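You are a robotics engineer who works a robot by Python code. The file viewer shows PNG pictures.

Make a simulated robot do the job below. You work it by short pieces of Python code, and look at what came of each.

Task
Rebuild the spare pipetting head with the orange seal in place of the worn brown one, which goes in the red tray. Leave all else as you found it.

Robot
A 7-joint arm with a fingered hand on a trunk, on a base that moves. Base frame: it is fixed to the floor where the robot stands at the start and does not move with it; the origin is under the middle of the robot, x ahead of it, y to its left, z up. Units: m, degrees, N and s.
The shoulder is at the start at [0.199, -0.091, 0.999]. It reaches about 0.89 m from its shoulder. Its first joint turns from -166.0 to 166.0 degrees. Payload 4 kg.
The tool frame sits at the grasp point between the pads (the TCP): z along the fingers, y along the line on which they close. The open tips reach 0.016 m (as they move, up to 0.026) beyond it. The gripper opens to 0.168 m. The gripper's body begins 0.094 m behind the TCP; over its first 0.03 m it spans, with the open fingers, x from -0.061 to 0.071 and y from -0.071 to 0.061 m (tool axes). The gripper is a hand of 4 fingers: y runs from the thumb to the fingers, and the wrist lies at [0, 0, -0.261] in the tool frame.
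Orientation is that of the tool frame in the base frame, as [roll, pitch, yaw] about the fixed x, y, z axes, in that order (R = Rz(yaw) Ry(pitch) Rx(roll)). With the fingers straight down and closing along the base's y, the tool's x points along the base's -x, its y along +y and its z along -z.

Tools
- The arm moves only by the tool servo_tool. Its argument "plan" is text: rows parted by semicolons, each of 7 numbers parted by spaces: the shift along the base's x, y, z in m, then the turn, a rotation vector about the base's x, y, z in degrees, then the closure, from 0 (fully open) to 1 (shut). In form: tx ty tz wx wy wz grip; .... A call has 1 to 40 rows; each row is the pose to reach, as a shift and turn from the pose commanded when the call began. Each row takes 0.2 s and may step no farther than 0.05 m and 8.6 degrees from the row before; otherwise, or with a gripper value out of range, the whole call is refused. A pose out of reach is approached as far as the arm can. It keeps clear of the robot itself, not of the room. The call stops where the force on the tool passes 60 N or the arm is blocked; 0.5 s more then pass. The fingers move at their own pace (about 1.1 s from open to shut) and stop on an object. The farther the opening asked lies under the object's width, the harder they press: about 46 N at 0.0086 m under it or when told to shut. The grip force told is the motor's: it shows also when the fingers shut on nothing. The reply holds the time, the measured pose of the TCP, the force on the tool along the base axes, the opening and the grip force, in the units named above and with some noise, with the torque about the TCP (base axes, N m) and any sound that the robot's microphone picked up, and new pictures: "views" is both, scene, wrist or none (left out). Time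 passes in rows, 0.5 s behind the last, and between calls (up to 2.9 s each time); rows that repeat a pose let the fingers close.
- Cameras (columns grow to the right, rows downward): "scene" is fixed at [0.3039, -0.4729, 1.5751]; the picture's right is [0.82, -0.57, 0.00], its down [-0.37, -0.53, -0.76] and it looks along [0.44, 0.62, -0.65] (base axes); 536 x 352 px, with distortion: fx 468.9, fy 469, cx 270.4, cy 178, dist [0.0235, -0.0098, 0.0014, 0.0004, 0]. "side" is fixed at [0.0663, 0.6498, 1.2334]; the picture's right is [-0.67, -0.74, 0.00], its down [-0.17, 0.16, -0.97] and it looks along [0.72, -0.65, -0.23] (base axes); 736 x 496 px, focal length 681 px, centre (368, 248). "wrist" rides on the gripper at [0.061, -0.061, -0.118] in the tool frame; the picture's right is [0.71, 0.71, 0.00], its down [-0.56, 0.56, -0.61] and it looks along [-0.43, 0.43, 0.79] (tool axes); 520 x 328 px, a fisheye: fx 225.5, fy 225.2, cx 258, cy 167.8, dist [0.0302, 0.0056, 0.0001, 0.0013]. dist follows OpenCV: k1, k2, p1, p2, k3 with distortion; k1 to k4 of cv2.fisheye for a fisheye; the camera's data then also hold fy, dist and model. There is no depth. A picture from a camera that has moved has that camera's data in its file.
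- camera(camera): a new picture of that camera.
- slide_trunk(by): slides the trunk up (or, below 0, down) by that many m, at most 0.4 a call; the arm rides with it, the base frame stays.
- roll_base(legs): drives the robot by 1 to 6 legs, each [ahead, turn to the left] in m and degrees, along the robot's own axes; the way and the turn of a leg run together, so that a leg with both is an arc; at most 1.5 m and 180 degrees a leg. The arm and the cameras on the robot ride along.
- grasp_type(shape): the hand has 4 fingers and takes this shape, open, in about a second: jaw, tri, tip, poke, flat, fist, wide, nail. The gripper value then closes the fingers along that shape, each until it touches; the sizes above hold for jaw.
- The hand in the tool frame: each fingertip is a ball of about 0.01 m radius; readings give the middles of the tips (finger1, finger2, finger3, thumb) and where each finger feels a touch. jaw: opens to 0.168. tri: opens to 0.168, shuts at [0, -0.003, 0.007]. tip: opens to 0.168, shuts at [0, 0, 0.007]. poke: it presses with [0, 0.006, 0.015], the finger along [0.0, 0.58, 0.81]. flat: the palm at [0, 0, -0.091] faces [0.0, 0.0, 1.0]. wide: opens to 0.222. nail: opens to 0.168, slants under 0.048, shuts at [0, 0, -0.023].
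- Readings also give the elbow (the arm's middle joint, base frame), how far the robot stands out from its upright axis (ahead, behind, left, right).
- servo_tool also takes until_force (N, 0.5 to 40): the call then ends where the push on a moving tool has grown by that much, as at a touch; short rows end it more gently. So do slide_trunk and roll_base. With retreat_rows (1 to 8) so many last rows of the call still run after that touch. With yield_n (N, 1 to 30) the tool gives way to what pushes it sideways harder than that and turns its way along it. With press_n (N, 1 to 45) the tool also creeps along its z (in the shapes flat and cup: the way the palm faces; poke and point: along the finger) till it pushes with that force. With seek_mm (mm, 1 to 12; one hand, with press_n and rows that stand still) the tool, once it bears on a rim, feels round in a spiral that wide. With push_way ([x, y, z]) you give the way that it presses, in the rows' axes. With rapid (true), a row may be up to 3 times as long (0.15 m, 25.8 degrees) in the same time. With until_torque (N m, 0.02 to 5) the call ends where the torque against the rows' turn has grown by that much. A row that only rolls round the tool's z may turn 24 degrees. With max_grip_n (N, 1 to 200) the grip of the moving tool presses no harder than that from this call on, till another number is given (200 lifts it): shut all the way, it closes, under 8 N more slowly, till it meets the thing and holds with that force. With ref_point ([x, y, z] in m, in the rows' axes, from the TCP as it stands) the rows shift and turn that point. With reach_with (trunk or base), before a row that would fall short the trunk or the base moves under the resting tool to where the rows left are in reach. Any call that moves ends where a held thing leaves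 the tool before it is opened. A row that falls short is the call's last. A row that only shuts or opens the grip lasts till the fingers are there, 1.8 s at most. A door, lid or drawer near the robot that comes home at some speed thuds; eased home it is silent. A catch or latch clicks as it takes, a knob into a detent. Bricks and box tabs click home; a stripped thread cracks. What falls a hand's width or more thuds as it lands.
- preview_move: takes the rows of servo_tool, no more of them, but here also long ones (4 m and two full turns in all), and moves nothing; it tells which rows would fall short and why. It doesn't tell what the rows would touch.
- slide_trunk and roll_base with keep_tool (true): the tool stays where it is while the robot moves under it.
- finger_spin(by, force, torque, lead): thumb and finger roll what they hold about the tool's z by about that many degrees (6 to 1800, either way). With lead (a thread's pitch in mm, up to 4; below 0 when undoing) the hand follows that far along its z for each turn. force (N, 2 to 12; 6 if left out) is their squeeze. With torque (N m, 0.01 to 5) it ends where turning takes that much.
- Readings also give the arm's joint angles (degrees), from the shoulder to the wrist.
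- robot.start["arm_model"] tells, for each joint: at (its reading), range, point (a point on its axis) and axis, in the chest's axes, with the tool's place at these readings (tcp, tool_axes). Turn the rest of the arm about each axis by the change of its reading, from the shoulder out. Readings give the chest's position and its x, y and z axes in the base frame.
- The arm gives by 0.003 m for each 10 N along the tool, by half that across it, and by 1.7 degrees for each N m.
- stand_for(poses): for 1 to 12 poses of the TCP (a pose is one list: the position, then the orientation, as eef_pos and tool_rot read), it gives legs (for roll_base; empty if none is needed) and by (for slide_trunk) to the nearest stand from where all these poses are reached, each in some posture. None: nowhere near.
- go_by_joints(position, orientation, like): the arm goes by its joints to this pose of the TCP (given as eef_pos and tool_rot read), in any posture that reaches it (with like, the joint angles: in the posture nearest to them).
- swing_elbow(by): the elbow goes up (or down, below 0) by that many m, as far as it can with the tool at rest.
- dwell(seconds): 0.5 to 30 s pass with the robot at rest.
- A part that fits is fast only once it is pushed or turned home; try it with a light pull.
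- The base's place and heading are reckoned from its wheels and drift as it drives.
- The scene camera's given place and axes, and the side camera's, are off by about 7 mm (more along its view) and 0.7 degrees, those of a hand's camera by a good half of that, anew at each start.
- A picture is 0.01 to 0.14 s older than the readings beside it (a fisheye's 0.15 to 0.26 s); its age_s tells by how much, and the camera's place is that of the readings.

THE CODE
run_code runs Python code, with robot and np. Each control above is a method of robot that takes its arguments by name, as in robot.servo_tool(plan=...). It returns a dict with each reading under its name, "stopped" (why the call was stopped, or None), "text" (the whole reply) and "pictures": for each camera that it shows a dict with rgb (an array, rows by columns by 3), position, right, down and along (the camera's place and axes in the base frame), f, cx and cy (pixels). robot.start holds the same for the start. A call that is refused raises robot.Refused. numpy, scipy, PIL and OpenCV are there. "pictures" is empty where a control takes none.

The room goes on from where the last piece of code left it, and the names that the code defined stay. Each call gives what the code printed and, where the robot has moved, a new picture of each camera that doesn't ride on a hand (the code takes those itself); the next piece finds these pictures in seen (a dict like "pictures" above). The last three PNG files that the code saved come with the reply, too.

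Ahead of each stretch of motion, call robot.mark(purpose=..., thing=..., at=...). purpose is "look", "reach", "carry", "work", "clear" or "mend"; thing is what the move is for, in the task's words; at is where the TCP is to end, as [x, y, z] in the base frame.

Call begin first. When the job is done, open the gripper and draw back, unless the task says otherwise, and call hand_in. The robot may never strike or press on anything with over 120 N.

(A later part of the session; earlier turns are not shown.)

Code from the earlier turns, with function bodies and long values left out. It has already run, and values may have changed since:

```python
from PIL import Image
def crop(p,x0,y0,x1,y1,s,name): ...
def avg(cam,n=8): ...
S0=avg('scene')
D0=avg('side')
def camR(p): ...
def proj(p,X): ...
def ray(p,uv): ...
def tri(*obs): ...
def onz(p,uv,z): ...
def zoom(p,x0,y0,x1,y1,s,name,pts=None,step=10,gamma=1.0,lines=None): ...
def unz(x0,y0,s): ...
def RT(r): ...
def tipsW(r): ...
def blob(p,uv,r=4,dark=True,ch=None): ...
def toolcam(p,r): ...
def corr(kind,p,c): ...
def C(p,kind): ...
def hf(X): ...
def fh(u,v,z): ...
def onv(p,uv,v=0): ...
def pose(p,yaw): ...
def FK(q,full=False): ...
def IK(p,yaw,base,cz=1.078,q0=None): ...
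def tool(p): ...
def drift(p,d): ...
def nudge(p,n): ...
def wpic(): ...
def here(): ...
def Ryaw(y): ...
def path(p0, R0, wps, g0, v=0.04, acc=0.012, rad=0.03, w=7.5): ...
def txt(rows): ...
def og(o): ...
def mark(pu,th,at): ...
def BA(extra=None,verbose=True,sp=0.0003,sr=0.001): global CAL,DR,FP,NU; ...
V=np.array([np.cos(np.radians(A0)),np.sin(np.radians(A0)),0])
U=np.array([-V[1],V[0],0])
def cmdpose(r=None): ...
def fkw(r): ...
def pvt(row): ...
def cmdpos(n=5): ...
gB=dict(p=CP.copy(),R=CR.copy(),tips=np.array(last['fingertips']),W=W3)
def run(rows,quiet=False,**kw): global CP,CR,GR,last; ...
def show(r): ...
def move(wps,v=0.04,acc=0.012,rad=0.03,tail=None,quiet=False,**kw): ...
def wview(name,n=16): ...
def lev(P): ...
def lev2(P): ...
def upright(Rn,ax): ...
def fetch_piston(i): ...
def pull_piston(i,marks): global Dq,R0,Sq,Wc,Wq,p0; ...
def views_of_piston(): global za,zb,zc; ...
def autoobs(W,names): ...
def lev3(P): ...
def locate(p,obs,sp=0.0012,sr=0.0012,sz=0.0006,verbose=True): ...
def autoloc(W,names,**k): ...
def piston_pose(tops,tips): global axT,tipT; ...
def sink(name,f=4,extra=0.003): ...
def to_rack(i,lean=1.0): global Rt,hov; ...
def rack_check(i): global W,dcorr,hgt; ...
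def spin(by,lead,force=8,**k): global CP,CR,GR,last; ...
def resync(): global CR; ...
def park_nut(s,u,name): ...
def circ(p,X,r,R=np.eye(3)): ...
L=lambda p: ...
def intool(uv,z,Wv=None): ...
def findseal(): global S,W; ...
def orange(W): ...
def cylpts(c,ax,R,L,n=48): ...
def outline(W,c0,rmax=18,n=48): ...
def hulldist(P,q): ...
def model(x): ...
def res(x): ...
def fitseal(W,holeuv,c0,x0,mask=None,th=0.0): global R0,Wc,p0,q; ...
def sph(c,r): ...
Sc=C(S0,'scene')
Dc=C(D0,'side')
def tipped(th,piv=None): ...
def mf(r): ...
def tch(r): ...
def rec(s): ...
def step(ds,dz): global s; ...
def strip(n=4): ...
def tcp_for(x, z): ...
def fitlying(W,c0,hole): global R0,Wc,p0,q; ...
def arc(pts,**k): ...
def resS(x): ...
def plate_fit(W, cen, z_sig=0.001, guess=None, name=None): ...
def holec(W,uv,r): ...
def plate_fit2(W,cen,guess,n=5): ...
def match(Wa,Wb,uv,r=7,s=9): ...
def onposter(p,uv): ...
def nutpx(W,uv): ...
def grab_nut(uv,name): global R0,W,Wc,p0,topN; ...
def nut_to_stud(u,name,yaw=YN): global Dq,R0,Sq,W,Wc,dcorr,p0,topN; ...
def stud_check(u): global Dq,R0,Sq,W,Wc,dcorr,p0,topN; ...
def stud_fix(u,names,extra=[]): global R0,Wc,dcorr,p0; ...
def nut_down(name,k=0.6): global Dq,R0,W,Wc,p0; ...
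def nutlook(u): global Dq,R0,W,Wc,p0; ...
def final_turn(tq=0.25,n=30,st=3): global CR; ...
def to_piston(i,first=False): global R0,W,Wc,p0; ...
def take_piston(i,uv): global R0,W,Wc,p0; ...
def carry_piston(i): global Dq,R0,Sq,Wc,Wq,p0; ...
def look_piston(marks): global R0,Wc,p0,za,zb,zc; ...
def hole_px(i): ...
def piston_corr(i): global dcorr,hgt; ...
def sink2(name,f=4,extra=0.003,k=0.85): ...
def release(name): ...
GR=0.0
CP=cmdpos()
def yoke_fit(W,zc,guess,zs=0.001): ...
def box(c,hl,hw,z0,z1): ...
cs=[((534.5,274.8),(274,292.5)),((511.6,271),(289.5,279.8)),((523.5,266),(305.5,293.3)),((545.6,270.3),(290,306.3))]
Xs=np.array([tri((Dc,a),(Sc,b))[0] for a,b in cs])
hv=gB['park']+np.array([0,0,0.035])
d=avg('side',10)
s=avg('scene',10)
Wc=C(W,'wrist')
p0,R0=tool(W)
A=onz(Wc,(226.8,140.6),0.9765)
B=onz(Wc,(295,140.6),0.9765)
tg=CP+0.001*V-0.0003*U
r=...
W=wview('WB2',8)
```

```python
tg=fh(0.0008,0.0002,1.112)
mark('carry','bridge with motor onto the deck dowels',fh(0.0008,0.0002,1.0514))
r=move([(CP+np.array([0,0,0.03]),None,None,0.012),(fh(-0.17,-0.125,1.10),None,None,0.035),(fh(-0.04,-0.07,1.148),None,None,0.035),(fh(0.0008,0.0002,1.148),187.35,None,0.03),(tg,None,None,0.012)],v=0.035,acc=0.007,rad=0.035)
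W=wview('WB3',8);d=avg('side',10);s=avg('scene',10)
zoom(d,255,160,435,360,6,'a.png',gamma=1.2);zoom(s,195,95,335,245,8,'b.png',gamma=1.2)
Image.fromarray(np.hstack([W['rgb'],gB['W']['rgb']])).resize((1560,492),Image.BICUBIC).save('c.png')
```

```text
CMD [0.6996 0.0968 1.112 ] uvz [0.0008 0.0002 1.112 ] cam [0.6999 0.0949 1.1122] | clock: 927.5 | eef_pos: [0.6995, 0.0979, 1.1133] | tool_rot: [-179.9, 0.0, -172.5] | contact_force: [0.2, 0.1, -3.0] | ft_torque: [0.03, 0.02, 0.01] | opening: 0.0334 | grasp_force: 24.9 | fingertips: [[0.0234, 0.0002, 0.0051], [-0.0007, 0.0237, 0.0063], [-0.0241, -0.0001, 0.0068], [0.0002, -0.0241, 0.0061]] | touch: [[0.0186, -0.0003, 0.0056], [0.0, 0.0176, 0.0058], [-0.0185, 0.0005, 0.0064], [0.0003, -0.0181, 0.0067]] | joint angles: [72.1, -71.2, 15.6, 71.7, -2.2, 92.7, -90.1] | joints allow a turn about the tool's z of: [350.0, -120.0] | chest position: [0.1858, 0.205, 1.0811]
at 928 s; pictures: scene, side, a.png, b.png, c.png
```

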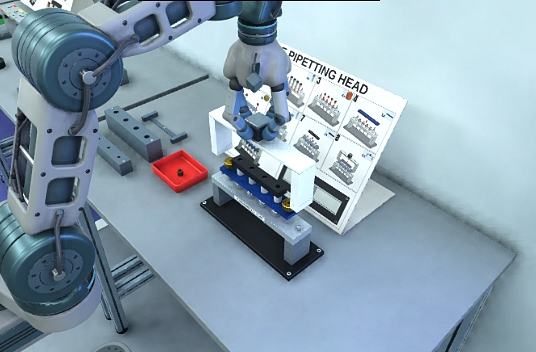

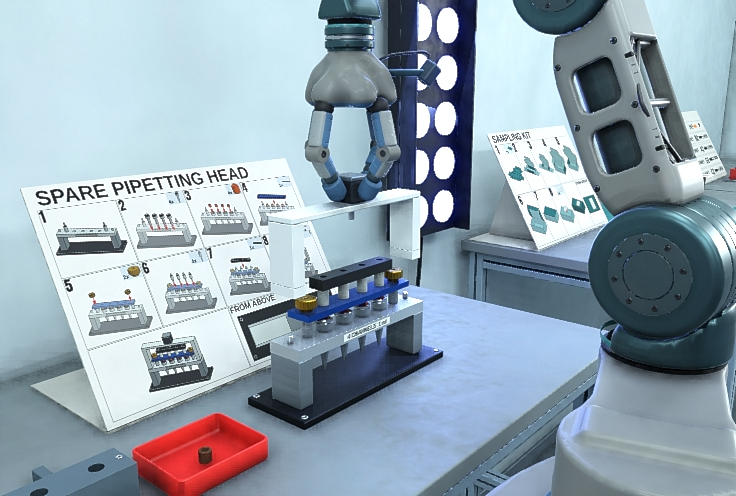

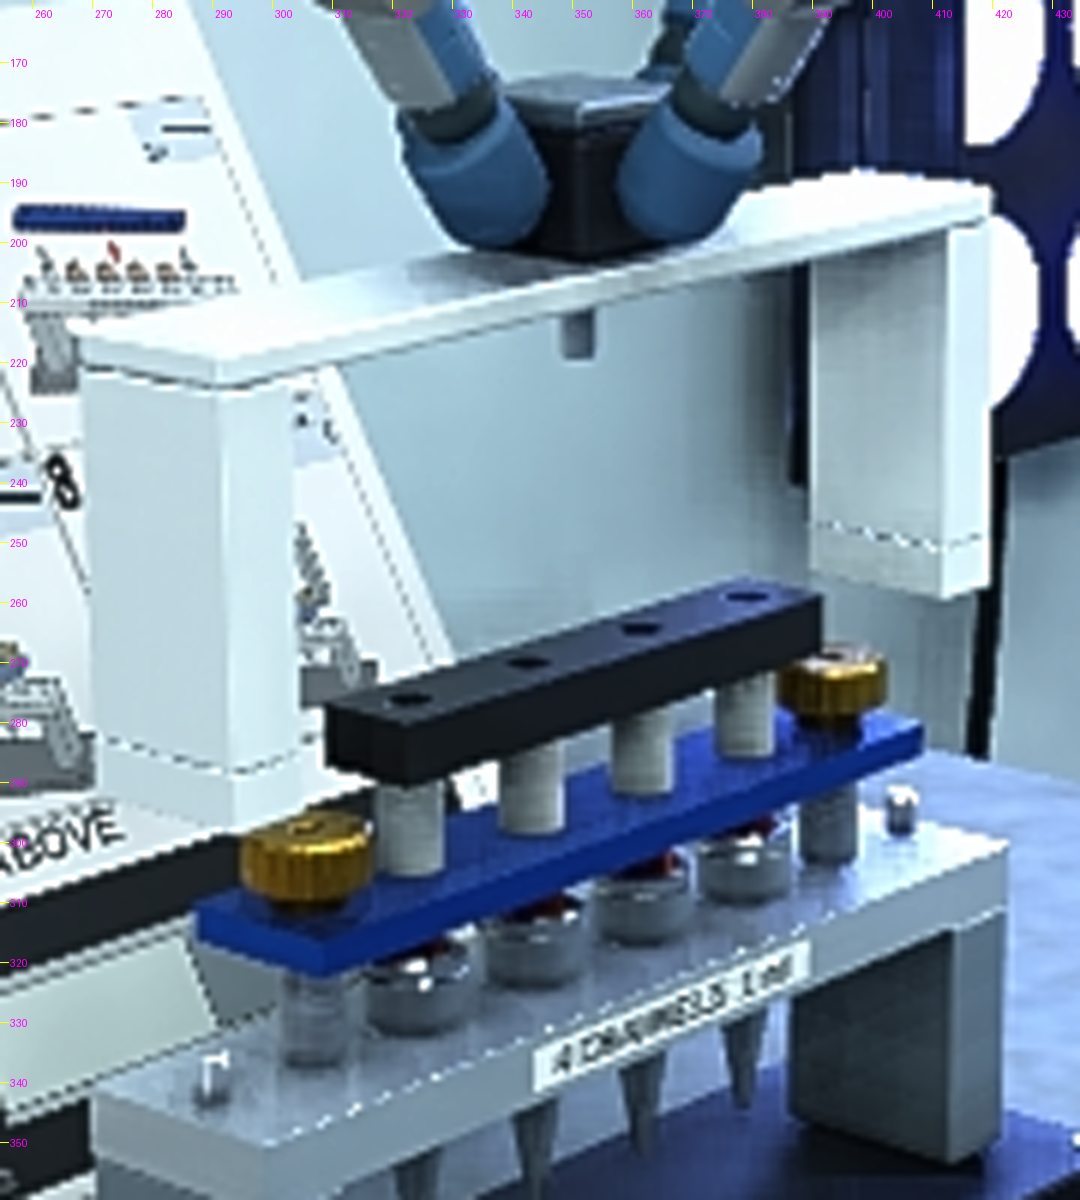

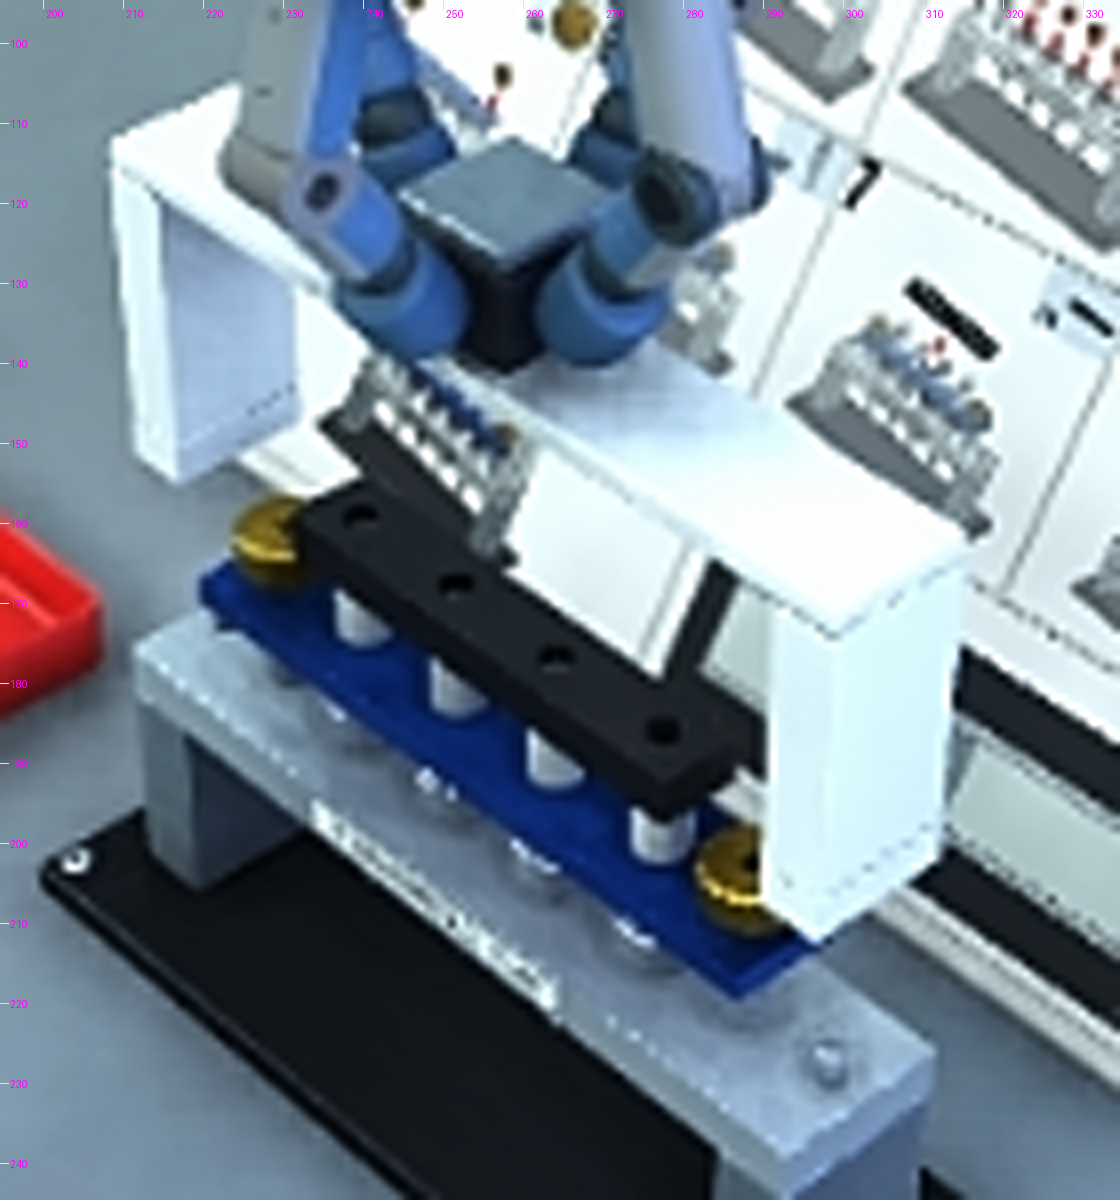

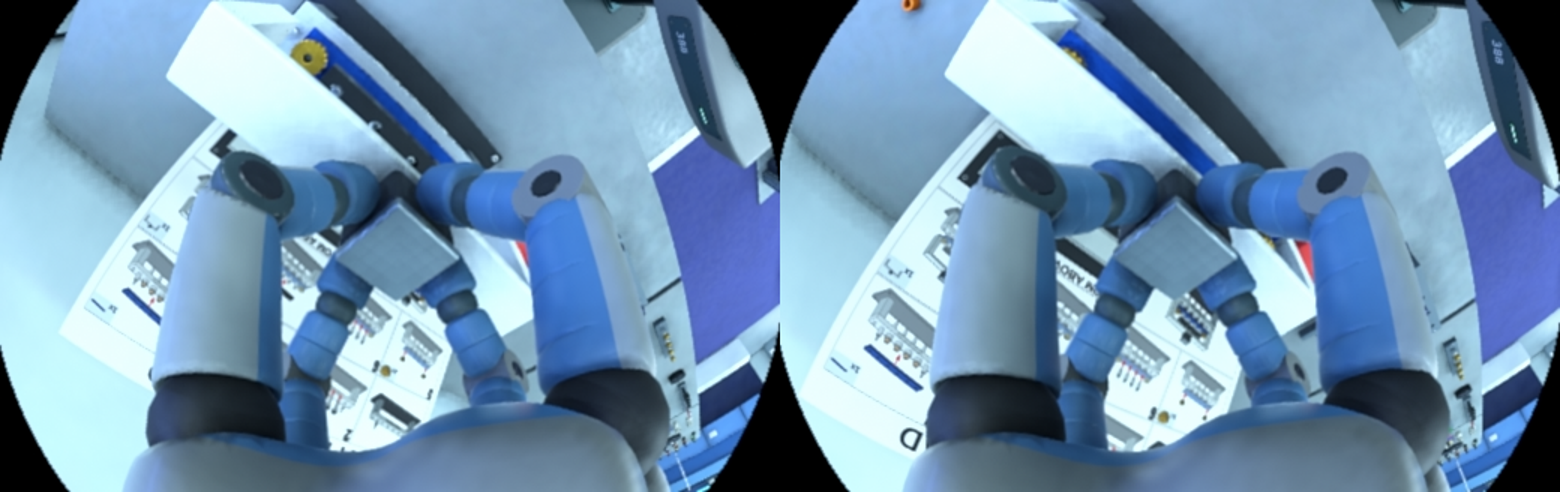

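```python
zoom(D0,255,160,435,360,6,'a.png',gamma=1.2);zoom(S0,195,95,335,245,8,'b.png',gamma=1.2)
```

```text
at 928 s; pictures: a.png, b.png
```

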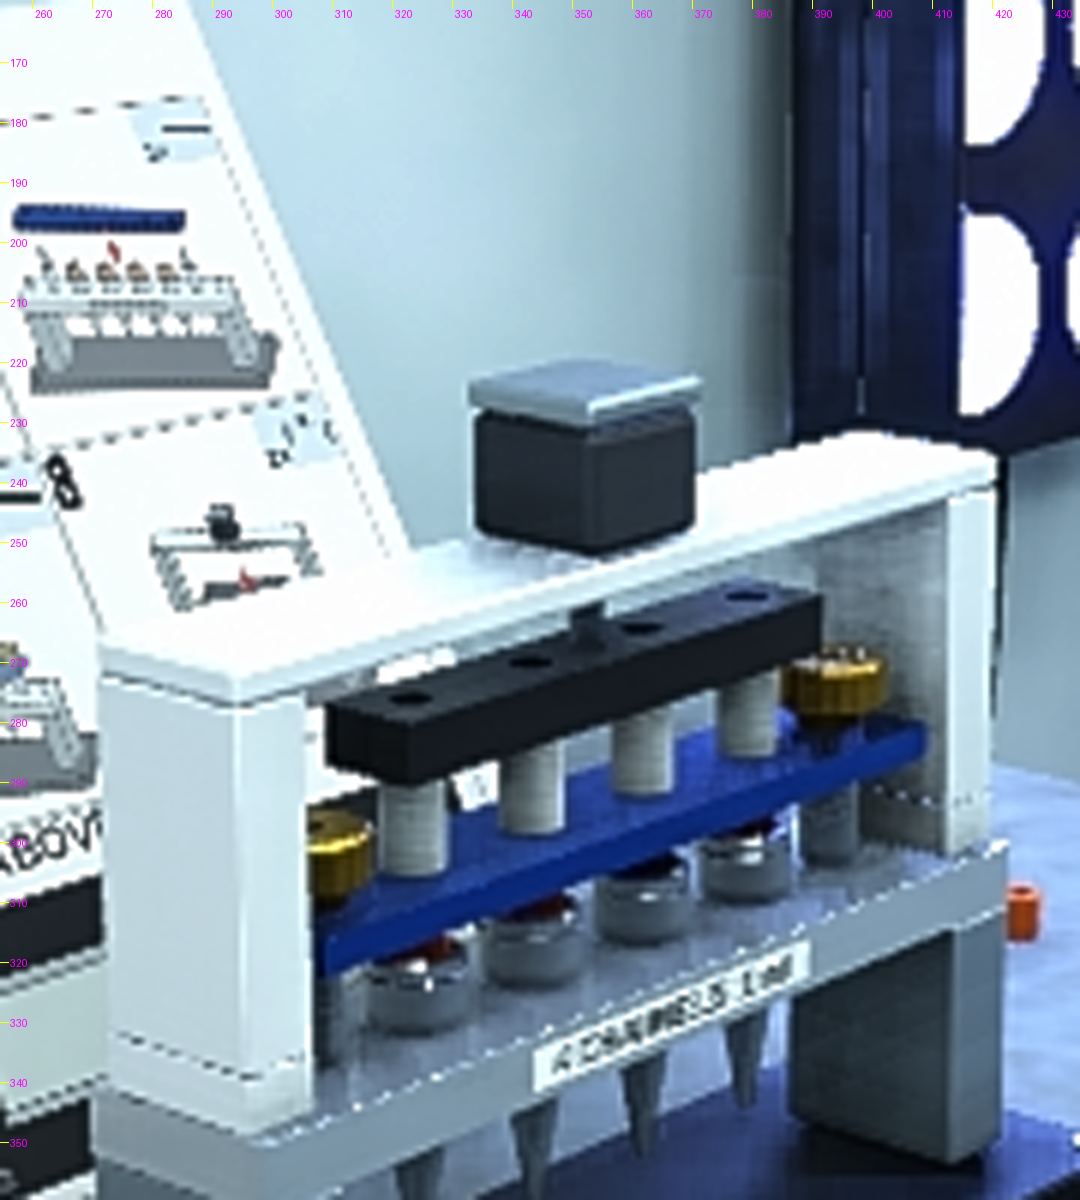

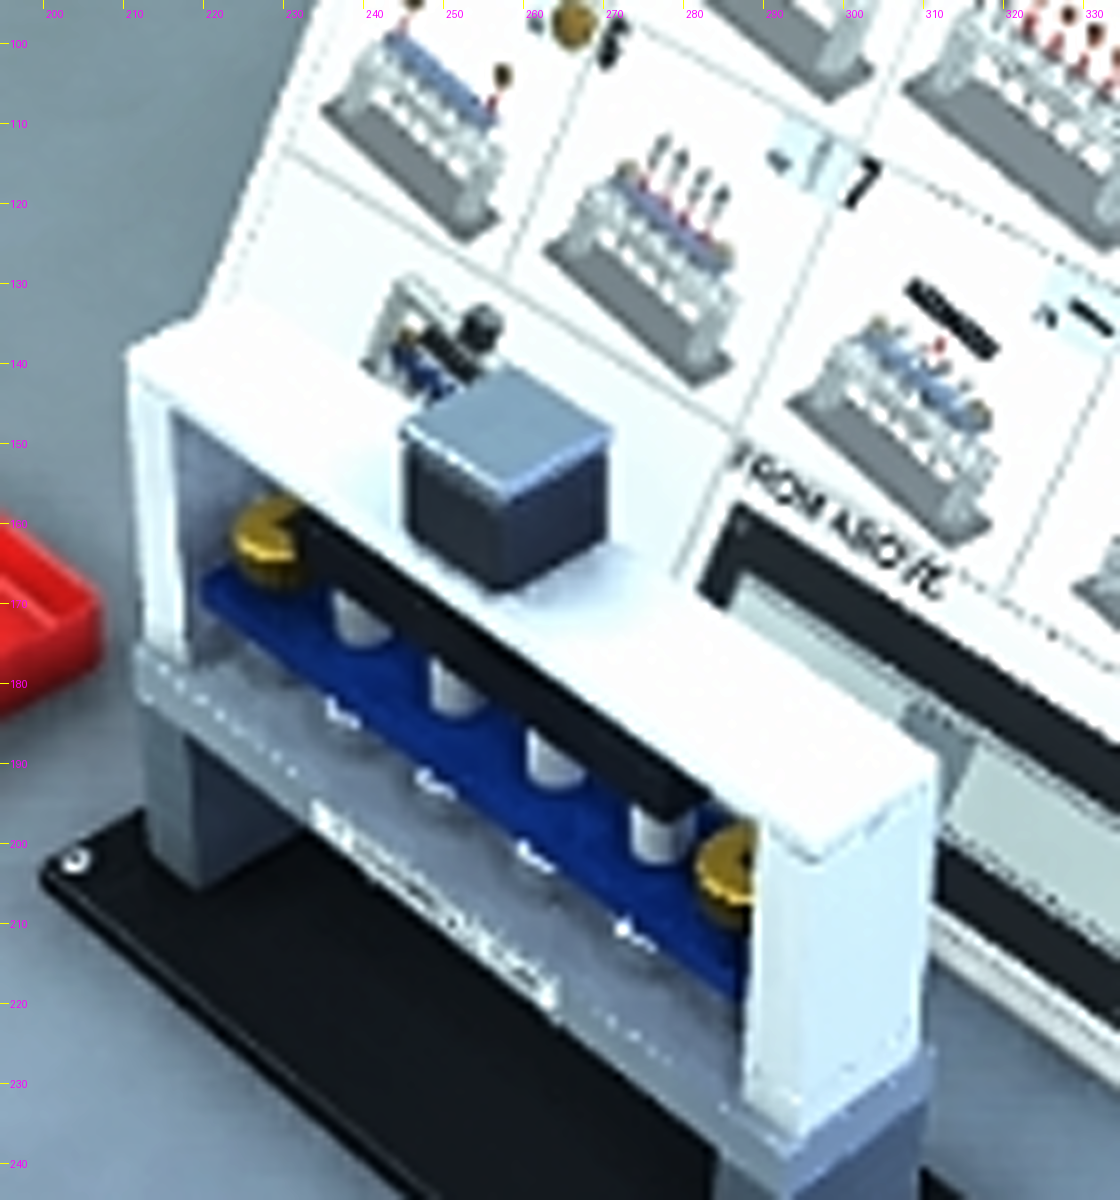

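```python
sdp=lambda X,Y:(255+(X+.5)/6-.5,160+(Y+.5)/6-.5)
scp=lambda X,Y:(195+(X+.5)/8-.5,95+(Y+.5)/8-.5)
F={'cap+u-v':((578,110),(398,196),(591,408),(399,430)),
   'Rtop':((991,222),(836,638),(996,487),(818,862)),
   'Ltop':((222,388),(112,165),(236,707),(129,380)),
   'Rfoot_in':((946,598),(762,897),(947,856),(744,1100)),
   'Rfoot_out':((988,586),(818,943),(990,846),(797,1140)),
   'Lfoot_in':((297,820),(177,485),(312,1126),(186,670))}
for k,(a,b,c,e) in F.items():
    X,e1=tri((Dc,sdp(*a)),(Sc,scp(*b)));X0,e0=tri((Dc,sdp(*c)),(Sc,scp(*e)))
    print(k,hf(X),hf(X0),np.round((hf(X)-hf(X0))*1000,1),np.round(np.abs(e1).max(),1),np.round(np.abs(e0).max(),1))
```

```text
cap+u-v [ 0.0178 -0.0145  1.1218] [ 0.0169 -0.0169  1.0607] [ 0.9  2.4 61.1] 0.4 0.5
Rtop [-0.1198 -0.0172  1.0823] [-0.1204 -0.0191  1.0209] [ 0.6  1.9 61.4] 0.1 0.4
Ltop [ 0.1204 -0.0174  1.0819] [ 0.1195 -0.0184  1.0204] [ 0.9  1.  61.5] 0.1 0.5
Rfoot_in [-0.1033 -0.0178  0.9976] [-0.1032 -0.02    0.9354] [-0.1  2.2 62.2] 0.4 0.0
Rfoot_out [-0.1206 -0.0176  0.9966] [-0.1198 -0.0197  0.9341] [-0.8  2.1 62.5] 0.1 0.4
Lfoot_in [ 0.1042 -0.0175  0.9949] [ 0.1047 -0.0194  0.9336] [-0.5  1.9 61.3] 0.0 0.6
at 928 s; pictures: none, as the robot has not moved
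```

```python
a=CP-0.0017*V-0.0002*U+np.array([0,0,-0.010]);tg=a.copy();tg[2]=CP[2]-0.048
r=move([(a,None,None,0.005),(tg,None,None,0.005)],v=0.005,acc=0.002,rad=0.004,until_force=4)
print(r['stopped'])
W=wview('WB4',8);d=avg('side',10);s=avg('scene',10)
zoom(d,255,160,435,360,6,'a.png',gamma=1.2);zoom(s,195,95,335,245,8,'b.png',gamma=1.2)
zoom(W,100,0,260,110,7,'c.png')
```

```text
CMD [0.698  0.0965 1.064 ] uvz [ 0.0007 -0.0015  1.064 ] cam [0.6982 0.0947 1.0636] | clock: 930.8 | eef_pos: [0.6988, 0.0968, 1.0635] | tool_rot: [-179.9, 0.0, -172.5] | contact_force: [-0.5, -0.1, -3.6] | ft_torque: [0.02, -0.01, -0.01] | opening: 0.0334 | grasp_force: 25.4 | fingertips: [[0.0234, 0.0002, 0.0051], [-0.0007, 0.0237, 0.0063], [-0.0232, -0.0008, 0.0048], [0.0002, -0.0241, 0.0061]] | touch: [[0.0184, -0.0002, 0.0061], [-0.0005, 0.0179, 0.0059], [-0.0178, -0.0001, 0.005], [0.0004, -0.0186, 0.0065]] | joint angles: [73.5, -73.3, 15.0, 82.1, 0.9, 82.8, -92.5] | joints allow a turn about the tool's z of: [270.0, -80.0] | chest position: [0.1859, 0.2052, 1.0813]
None
at 931 s; pictures: scene, side, a.png, b.png, c.png
```

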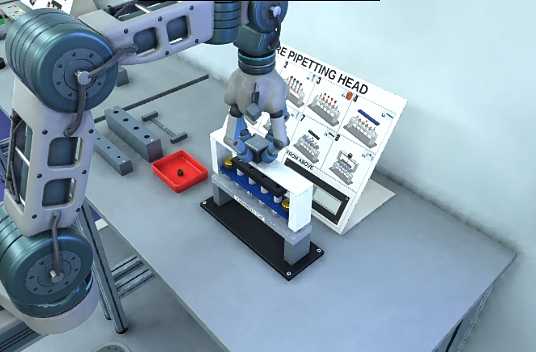

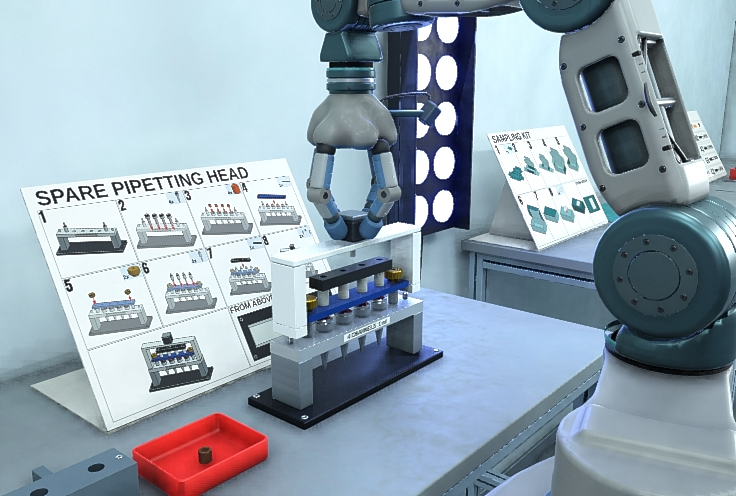

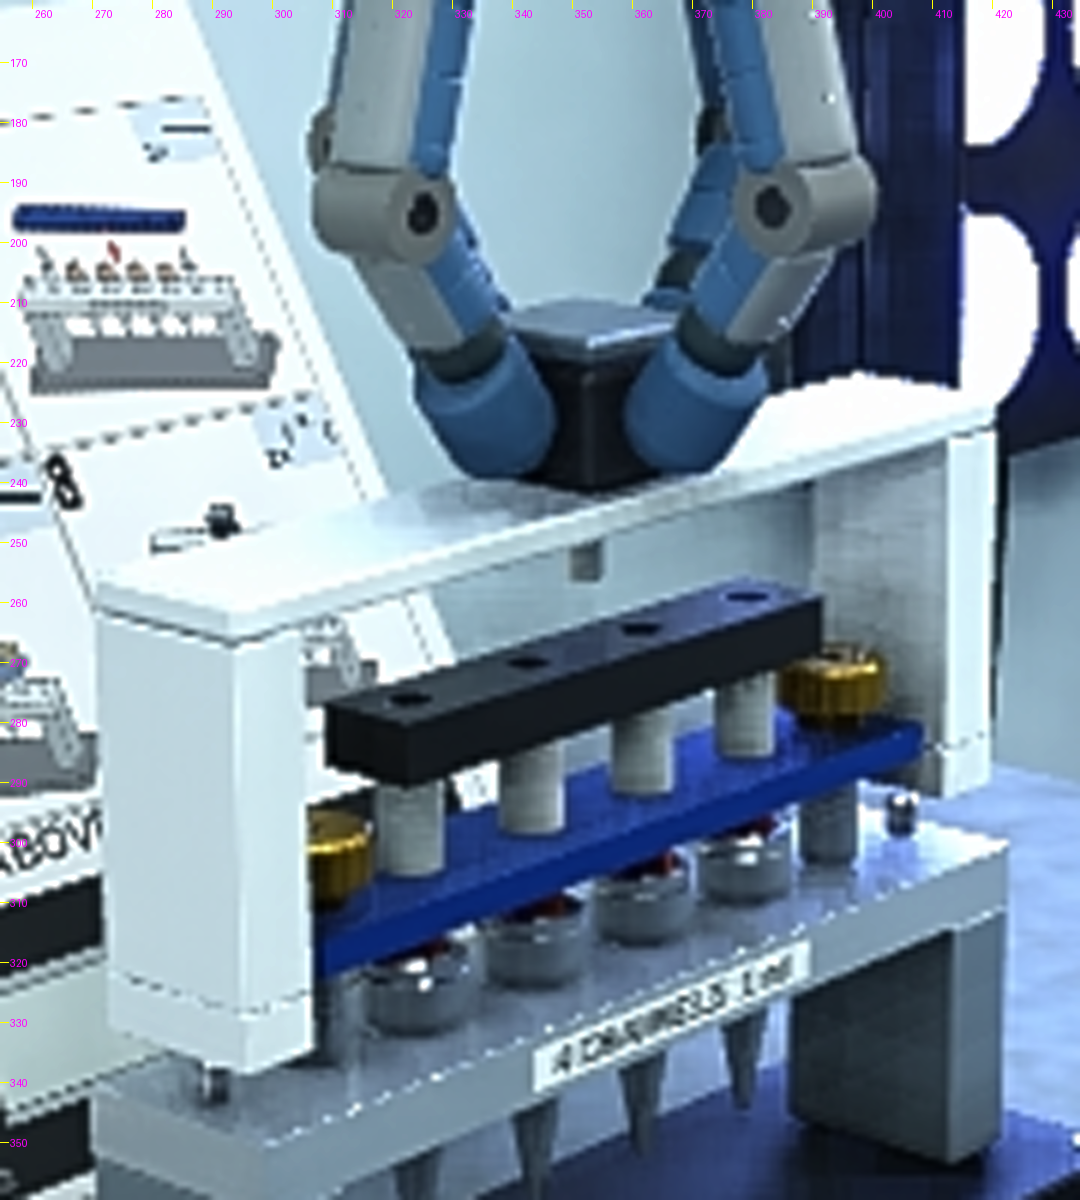

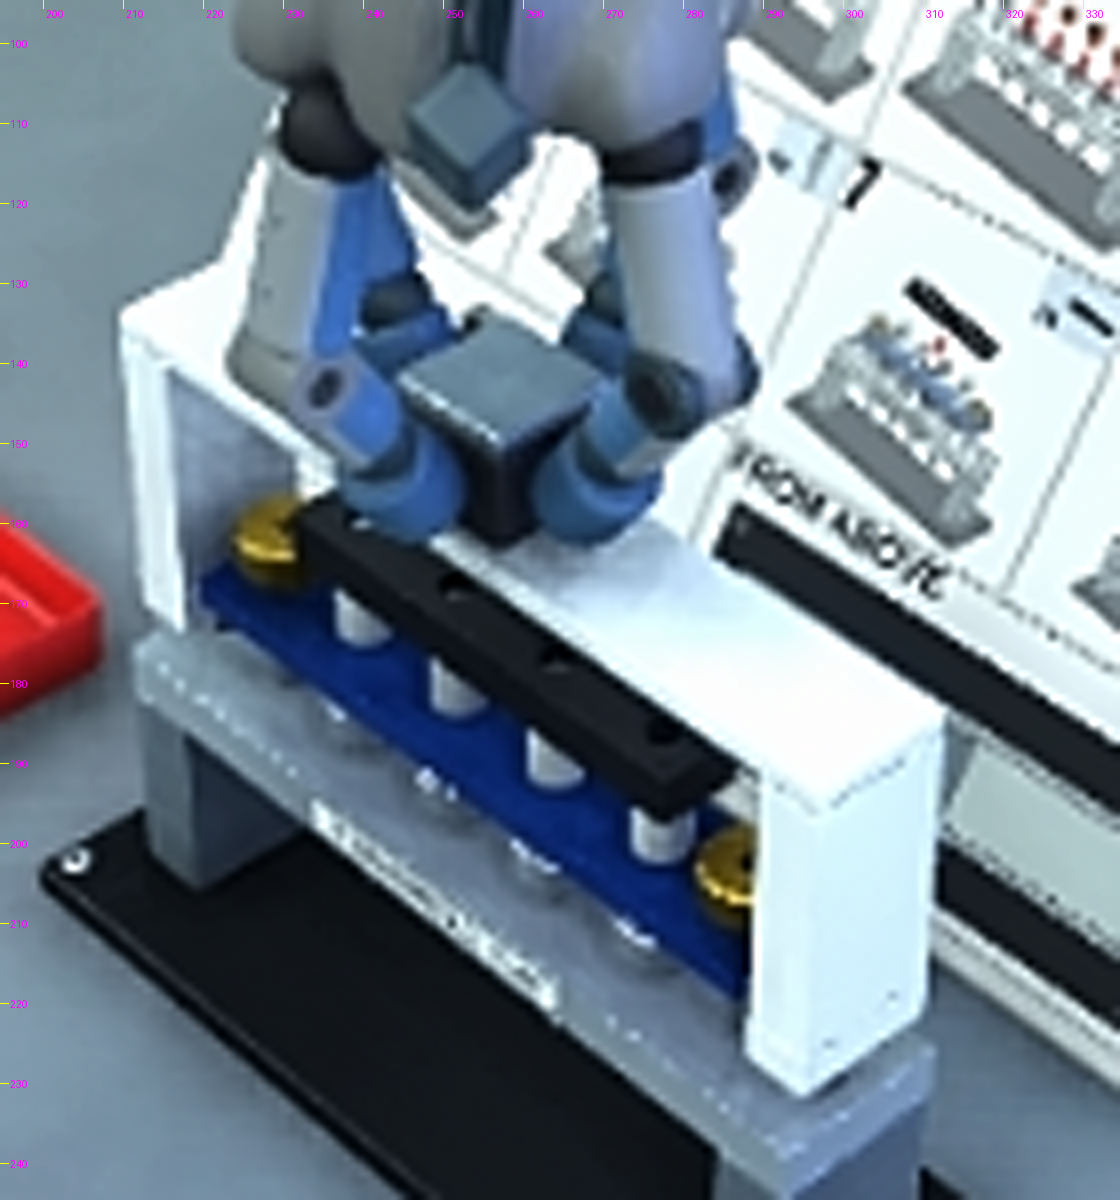

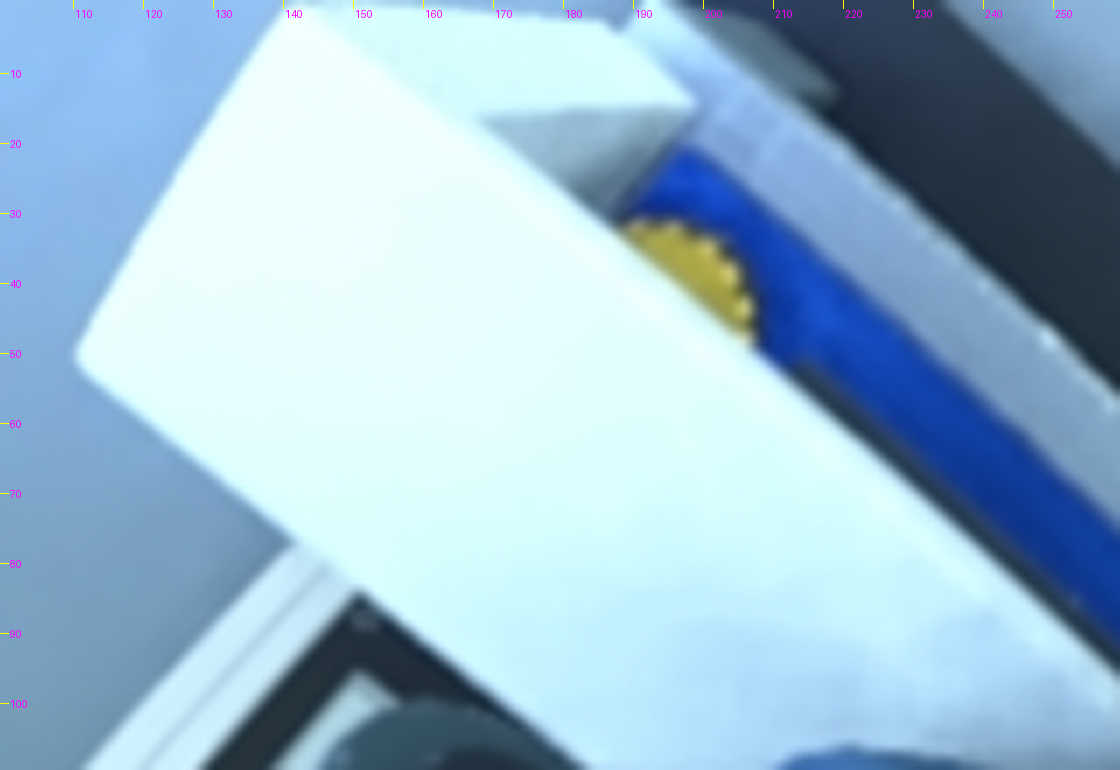

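```python
F={'cap+u-v':((589,345),(398,380),(591,408),(399,430)),
   'Rtop':((996,427),(822,812),(996,487),(818,862)),
   'Ltop':((232,645),(122,340),(236,707),(129,380)),
   'Rfoot_in':((946,797),(747,1060),(947,856),(744,1100)),
   'Rfoot_out':((990,783),(802,1098),(990,846),(797,1140)),
   'Lfoot_in':((313,1056),(183,632),(312,1126),(186,670))}
for k,(a,b,c,e) in F.items():
    X,e1=tri((Dc,sdp(*a)),(Sc,scp(*b)));X0,e0=tri((Dc,sdp(*c)),(Sc,scp(*e)))
    print(k,hf(X),hf(X0),np.round((hf(X)-hf(X0))*1000,1),np.round(np.abs(e1).max(),1),np.round(np.abs(e0).max(),1))
```

```text
cap+u-v [ 0.0172 -0.0166  1.074 ] [ 0.0169 -0.0169  1.0607] [ 0.3  0.3 13.3] 0.3 0.5
Rtop [-0.1203 -0.0188  1.0351] [-0.1204 -0.0191  1.0209] [ 0.1  0.3 14.2] 0.4 0.4
Ltop [ 0.1203 -0.0188  1.0325] [ 0.1195 -0.0184  1.0204] [ 0.8 -0.4 12.1] 0.6 0.5
Rfoot_in [-0.1035 -0.0197  0.9493] [-0.1032 -0.02    0.9354] [-0.3  0.3 13.9] 0.3 0.0
Rfoot_out [-0.1205 -0.0194  0.949 ] [-0.1198 -0.0197  0.9341] [-0.7  0.3 14.9] 0.1 0.4
Lfoot_in [ 0.104  -0.0197  0.9476] [ 0.1047 -0.0194  0.9336] [-0.7 -0.3 14. ] 0.4 0.6
at 931 s; pictures: none, as the robot has not moved
```

```python
rows=[[0,0,z,0,0,0,GR] for z in np.arange(-0.0015,-0.0151,-0.0015)]
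r=run(rows,until_force=6.0)
print(r['text'])
d=avg('side',10);s=avg('scene',10)
zoom(d,255,160,435,360,6,'a.png',gamma=1.2);zoom(s,195,95,335,245,8,'b.png',gamma=1.2)
```

```text
CMD [0.698  0.0965 1.0508] uvz [ 0.0007 -0.0014  1.0508] cam [0.6985 0.0947 1.051 ] | clock: 933.6 | eef_pos: [0.6971, 0.0964, 1.0514] | tool_rot: [-179.9, 0.0, -172.5] | contact_force: [1.1, 1.4, -3.0] | ft_torque: [0.07, 0.02, -0.04] | opening: 0.0334 | grasp_force: 24.7 | fingertips: [[0.0234, 0.0002, 0.0051], [-0.0007, 0.0237, 0.0063], [-0.0232, -0.0008, 0.0048], [0.0004, -0.0249, 0.0052]] | touch: [[0.0174, 0.0008, 0.0061], [-0.0001, 0.017, 0.0048], [-0.0175, 0.0, 0.0055], [0.0007, -0.0183, 0.0062]] | joint angles: [74.2, -73.9, 15.3, 84.3, 0.4, 80.3, -92.1] | joints allow a turn about the tool's z of: [270.0, -80.0] | chest position: [0.1858, 0.2053, 1.0812] | stopped in row 10: the force on the tool changed by as much as was asked; the commanded pose now lies on the row's line, as far along as the tool got
clock: 933.6
eef_pos: [0.6971, 0.0964, 1.0514]
tool_rot: [-179.9, 0.0, -172.5]
contact_force: [1.1, 1.4, -3.0]
ft_torque: [0.07, 0.02, -0.04]
opening: 0.0334
grasp_force: 24.7
shape: jaw
fingertips: [[0.0234, 0.0002, 0.0051], [-0.0007, 0.0237, 0.0063], [-0.0232, -0.0008, 0.0048], [0.0004, -0.0249, 0.0052]]
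touch: [[0.0174, 0.0008, 0.0061], [-0.0001, 0.017, 0.0048], [-0.0175, 0.0, 0.0055], [0.0007, -0.0183, 0.0062]]
joint angles: [74.2, -73.9, 15.3, 84.3, 0.4, 80.3, -92.1]
elbow: [0.4098, 0.067, 1.325]
joints allow a turn about the tool's z of: [270.0, -80.0]
trunk travel left (down, up): [-0.565, 0.025]
robot x, y, heading: [0.1829, 0.2025, 6.2]
stands out: [0.573, 0.255, 0.267, 0.267]
chest position: [0.1858, 0.2053, 1.0812]
chest axes: [[0.9944, 0.1061, -0.0002], [-0.1061, 0.9944, 0.0001], [0.0002, 0.0, 1.0]]
stopped in row 10: the force on the tool changed by as much as was asked; the commanded pose now lies on the row's line, as far along as the tool got
at 934 s; pictures: scene, side, a.png, b.png
```

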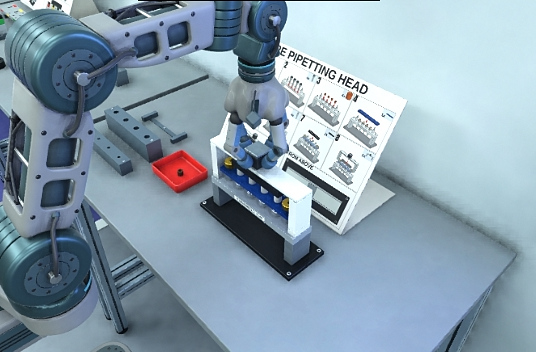

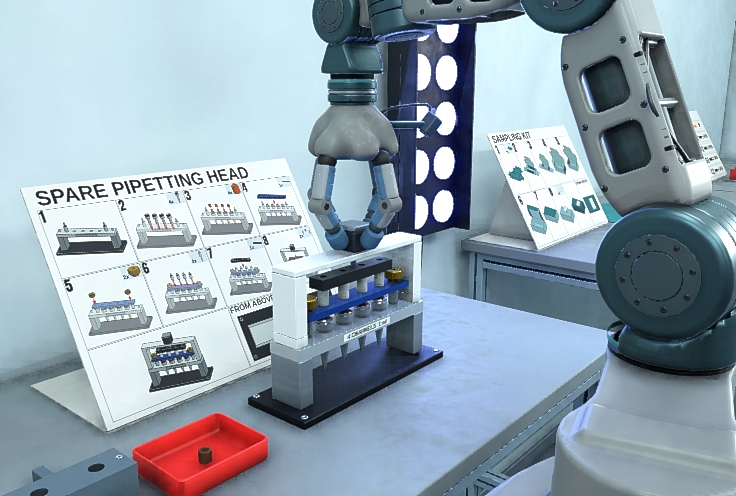

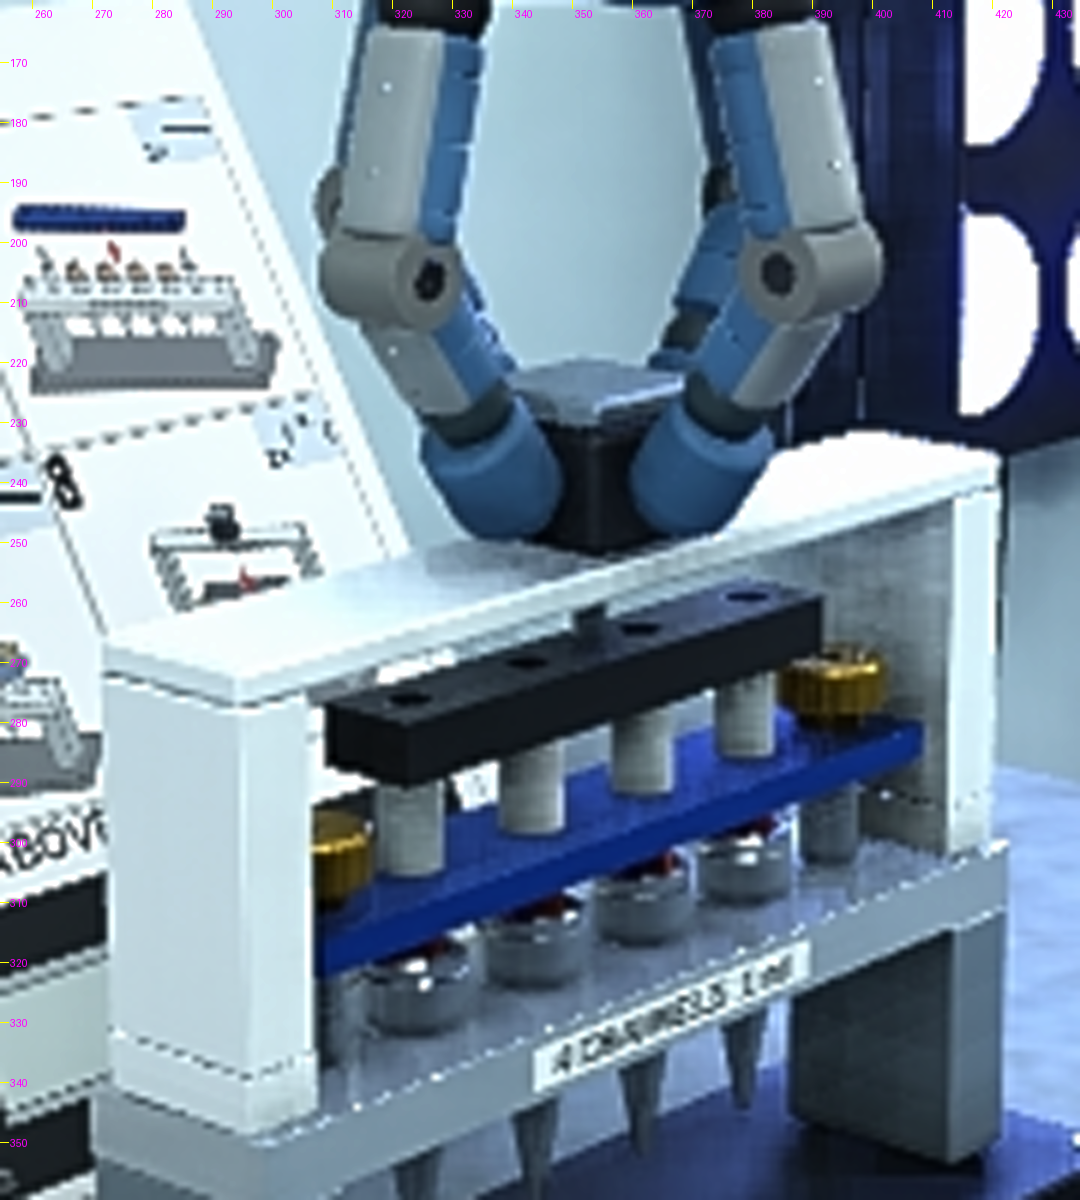

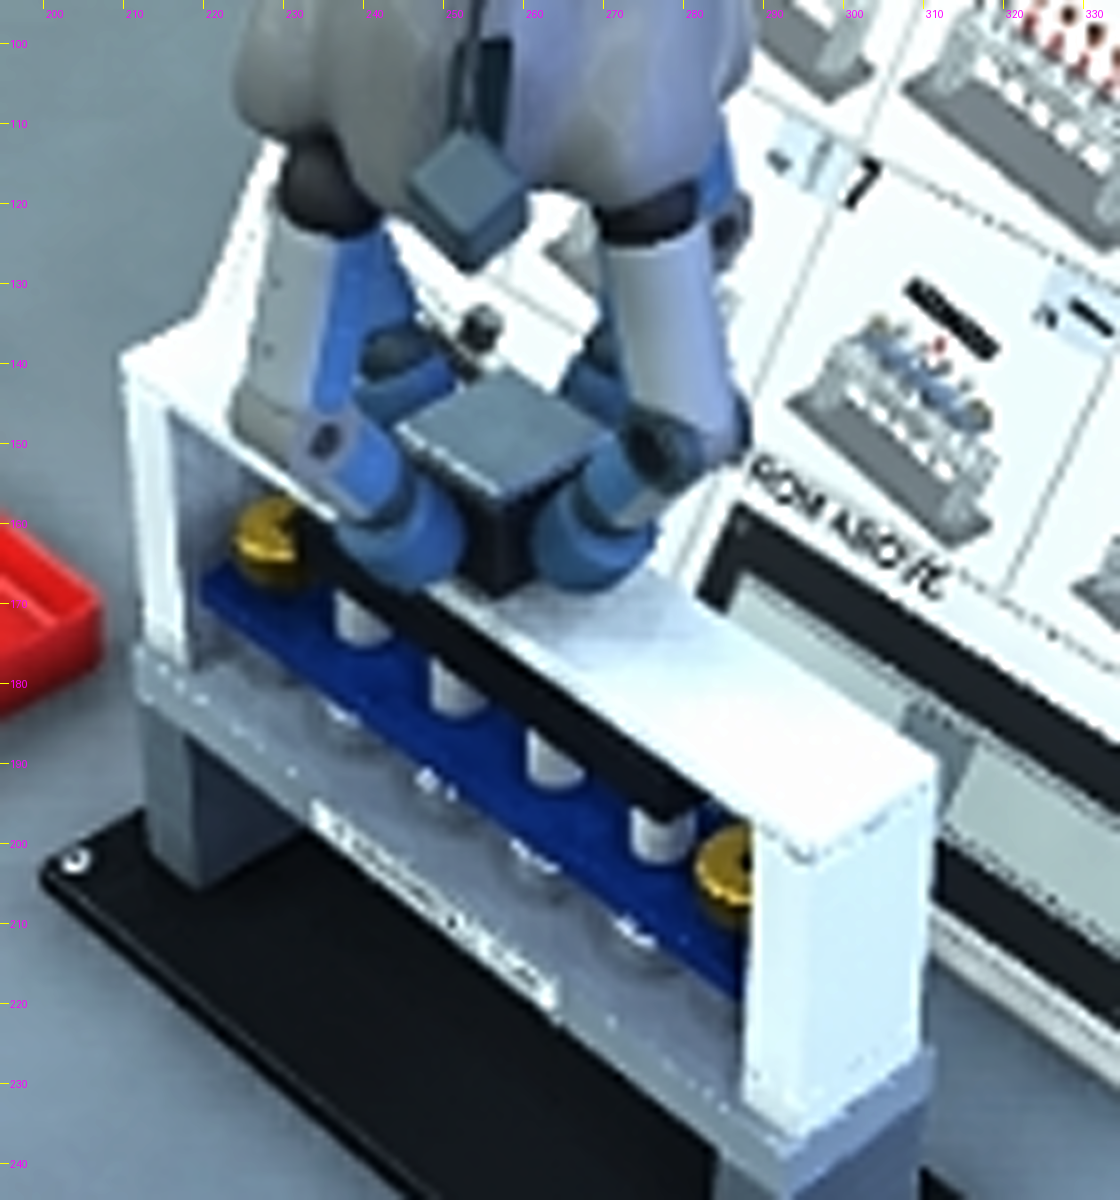

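```python
mark('work','press the bridge home',CP-np.array([0,0,0.001]))
r=run([[0,0,0,0,0,0,GR]]*6,press_n=20)
print(r['text'])
d=avg('side',10);s=avg('scene',10)
zoom(d,255,160,435,360,6,'a.png',gamma=1.2)
```

```text
CMD [0.6976 0.0962 1.0417] uvz [ 0.0005 -0.0018  1.0417] cam [0.6982 0.0947 1.0498] | clock: 935.0 | eef_pos: [0.6991, 0.097, 1.0508] | tool_rot: [-179.8, 0.5, -172.6] | contact_force: [4.3, -0.6, 15.1] | mean force: [3.83, -0.45, 13.05] | ft_torque: [0.01, 0.04, -0.05] | opening: 0.0339 | grasp_force: 25.2 | fingertips: [[0.0234, 0.0002, 0.0051], [-0.0007, 0.0237, 0.0063], [-0.0232, -0.0008, 0.0048], [-0.0004, -0.0245, 0.0056]] | touch: [[0.0177, -0.0008, 0.0062], [0.0002, 0.0171, 0.006], [-0.018, 0.0002, 0.0054], [0.0006, -0.0182, 0.0063]] | joint angles: [74.2, -74.0, 15.3, 84.6, 0.7, 79.7, -92.3] | joints allow a turn about the tool's z of: [270.0, -80.0] | chest position: [0.1852, 0.2054, 1.0813] | heard: snap
clock: 935.0
eef_pos: [0.6991, 0.097, 1.0508]
tool_rot: [-179.8, 0.5, -172.6]
contact_force: [4.3, -0.6, 15.1]
mean force: [3.83, -0.45, 13.05]
ft_torque: [0.01, 0.04, -0.05]
opening: 0.0339
grasp_force: 25.2
shape: jaw
fingertips: [[0.0234, 0.0002, 0.0051], [-0.0007, 0.0237, 0.0063], [-0.0232, -0.0008, 0.0048], [-0.0004, -0.0245, 0.0056]]
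touch: [[0.0177, -0.0008, 0.0062], [0.0002, 0.0171, 0.006], [-0.018, 0.0002, 0.0054], [0.0006, -0.0182, 0.0063]]
joint angles: [74.2, -74.0, 15.3, 84.6, 0.7, 79.7, -92.3]
elbow: [0.4092, 0.0671, 1.3254]
joints allow a turn about the tool's z of: [270.0, -80.0]
trunk travel left (down, up): [-0.565, 0.025]
robot x, y, heading: [0.1829, 0.2025, 6.2]
stands out: [0.573, 0.255, 0.267, 0.267]
chest position: [0.1852, 0.2054, 1.0813]
chest axes: [[0.9944, 0.1061, 0.0005], [-0.1061, 0.9944, -0.0002], [-0.0005, 0.0001, 1.0]]
heard: snap
at 935 s; pictures: scene, side, a.png
```

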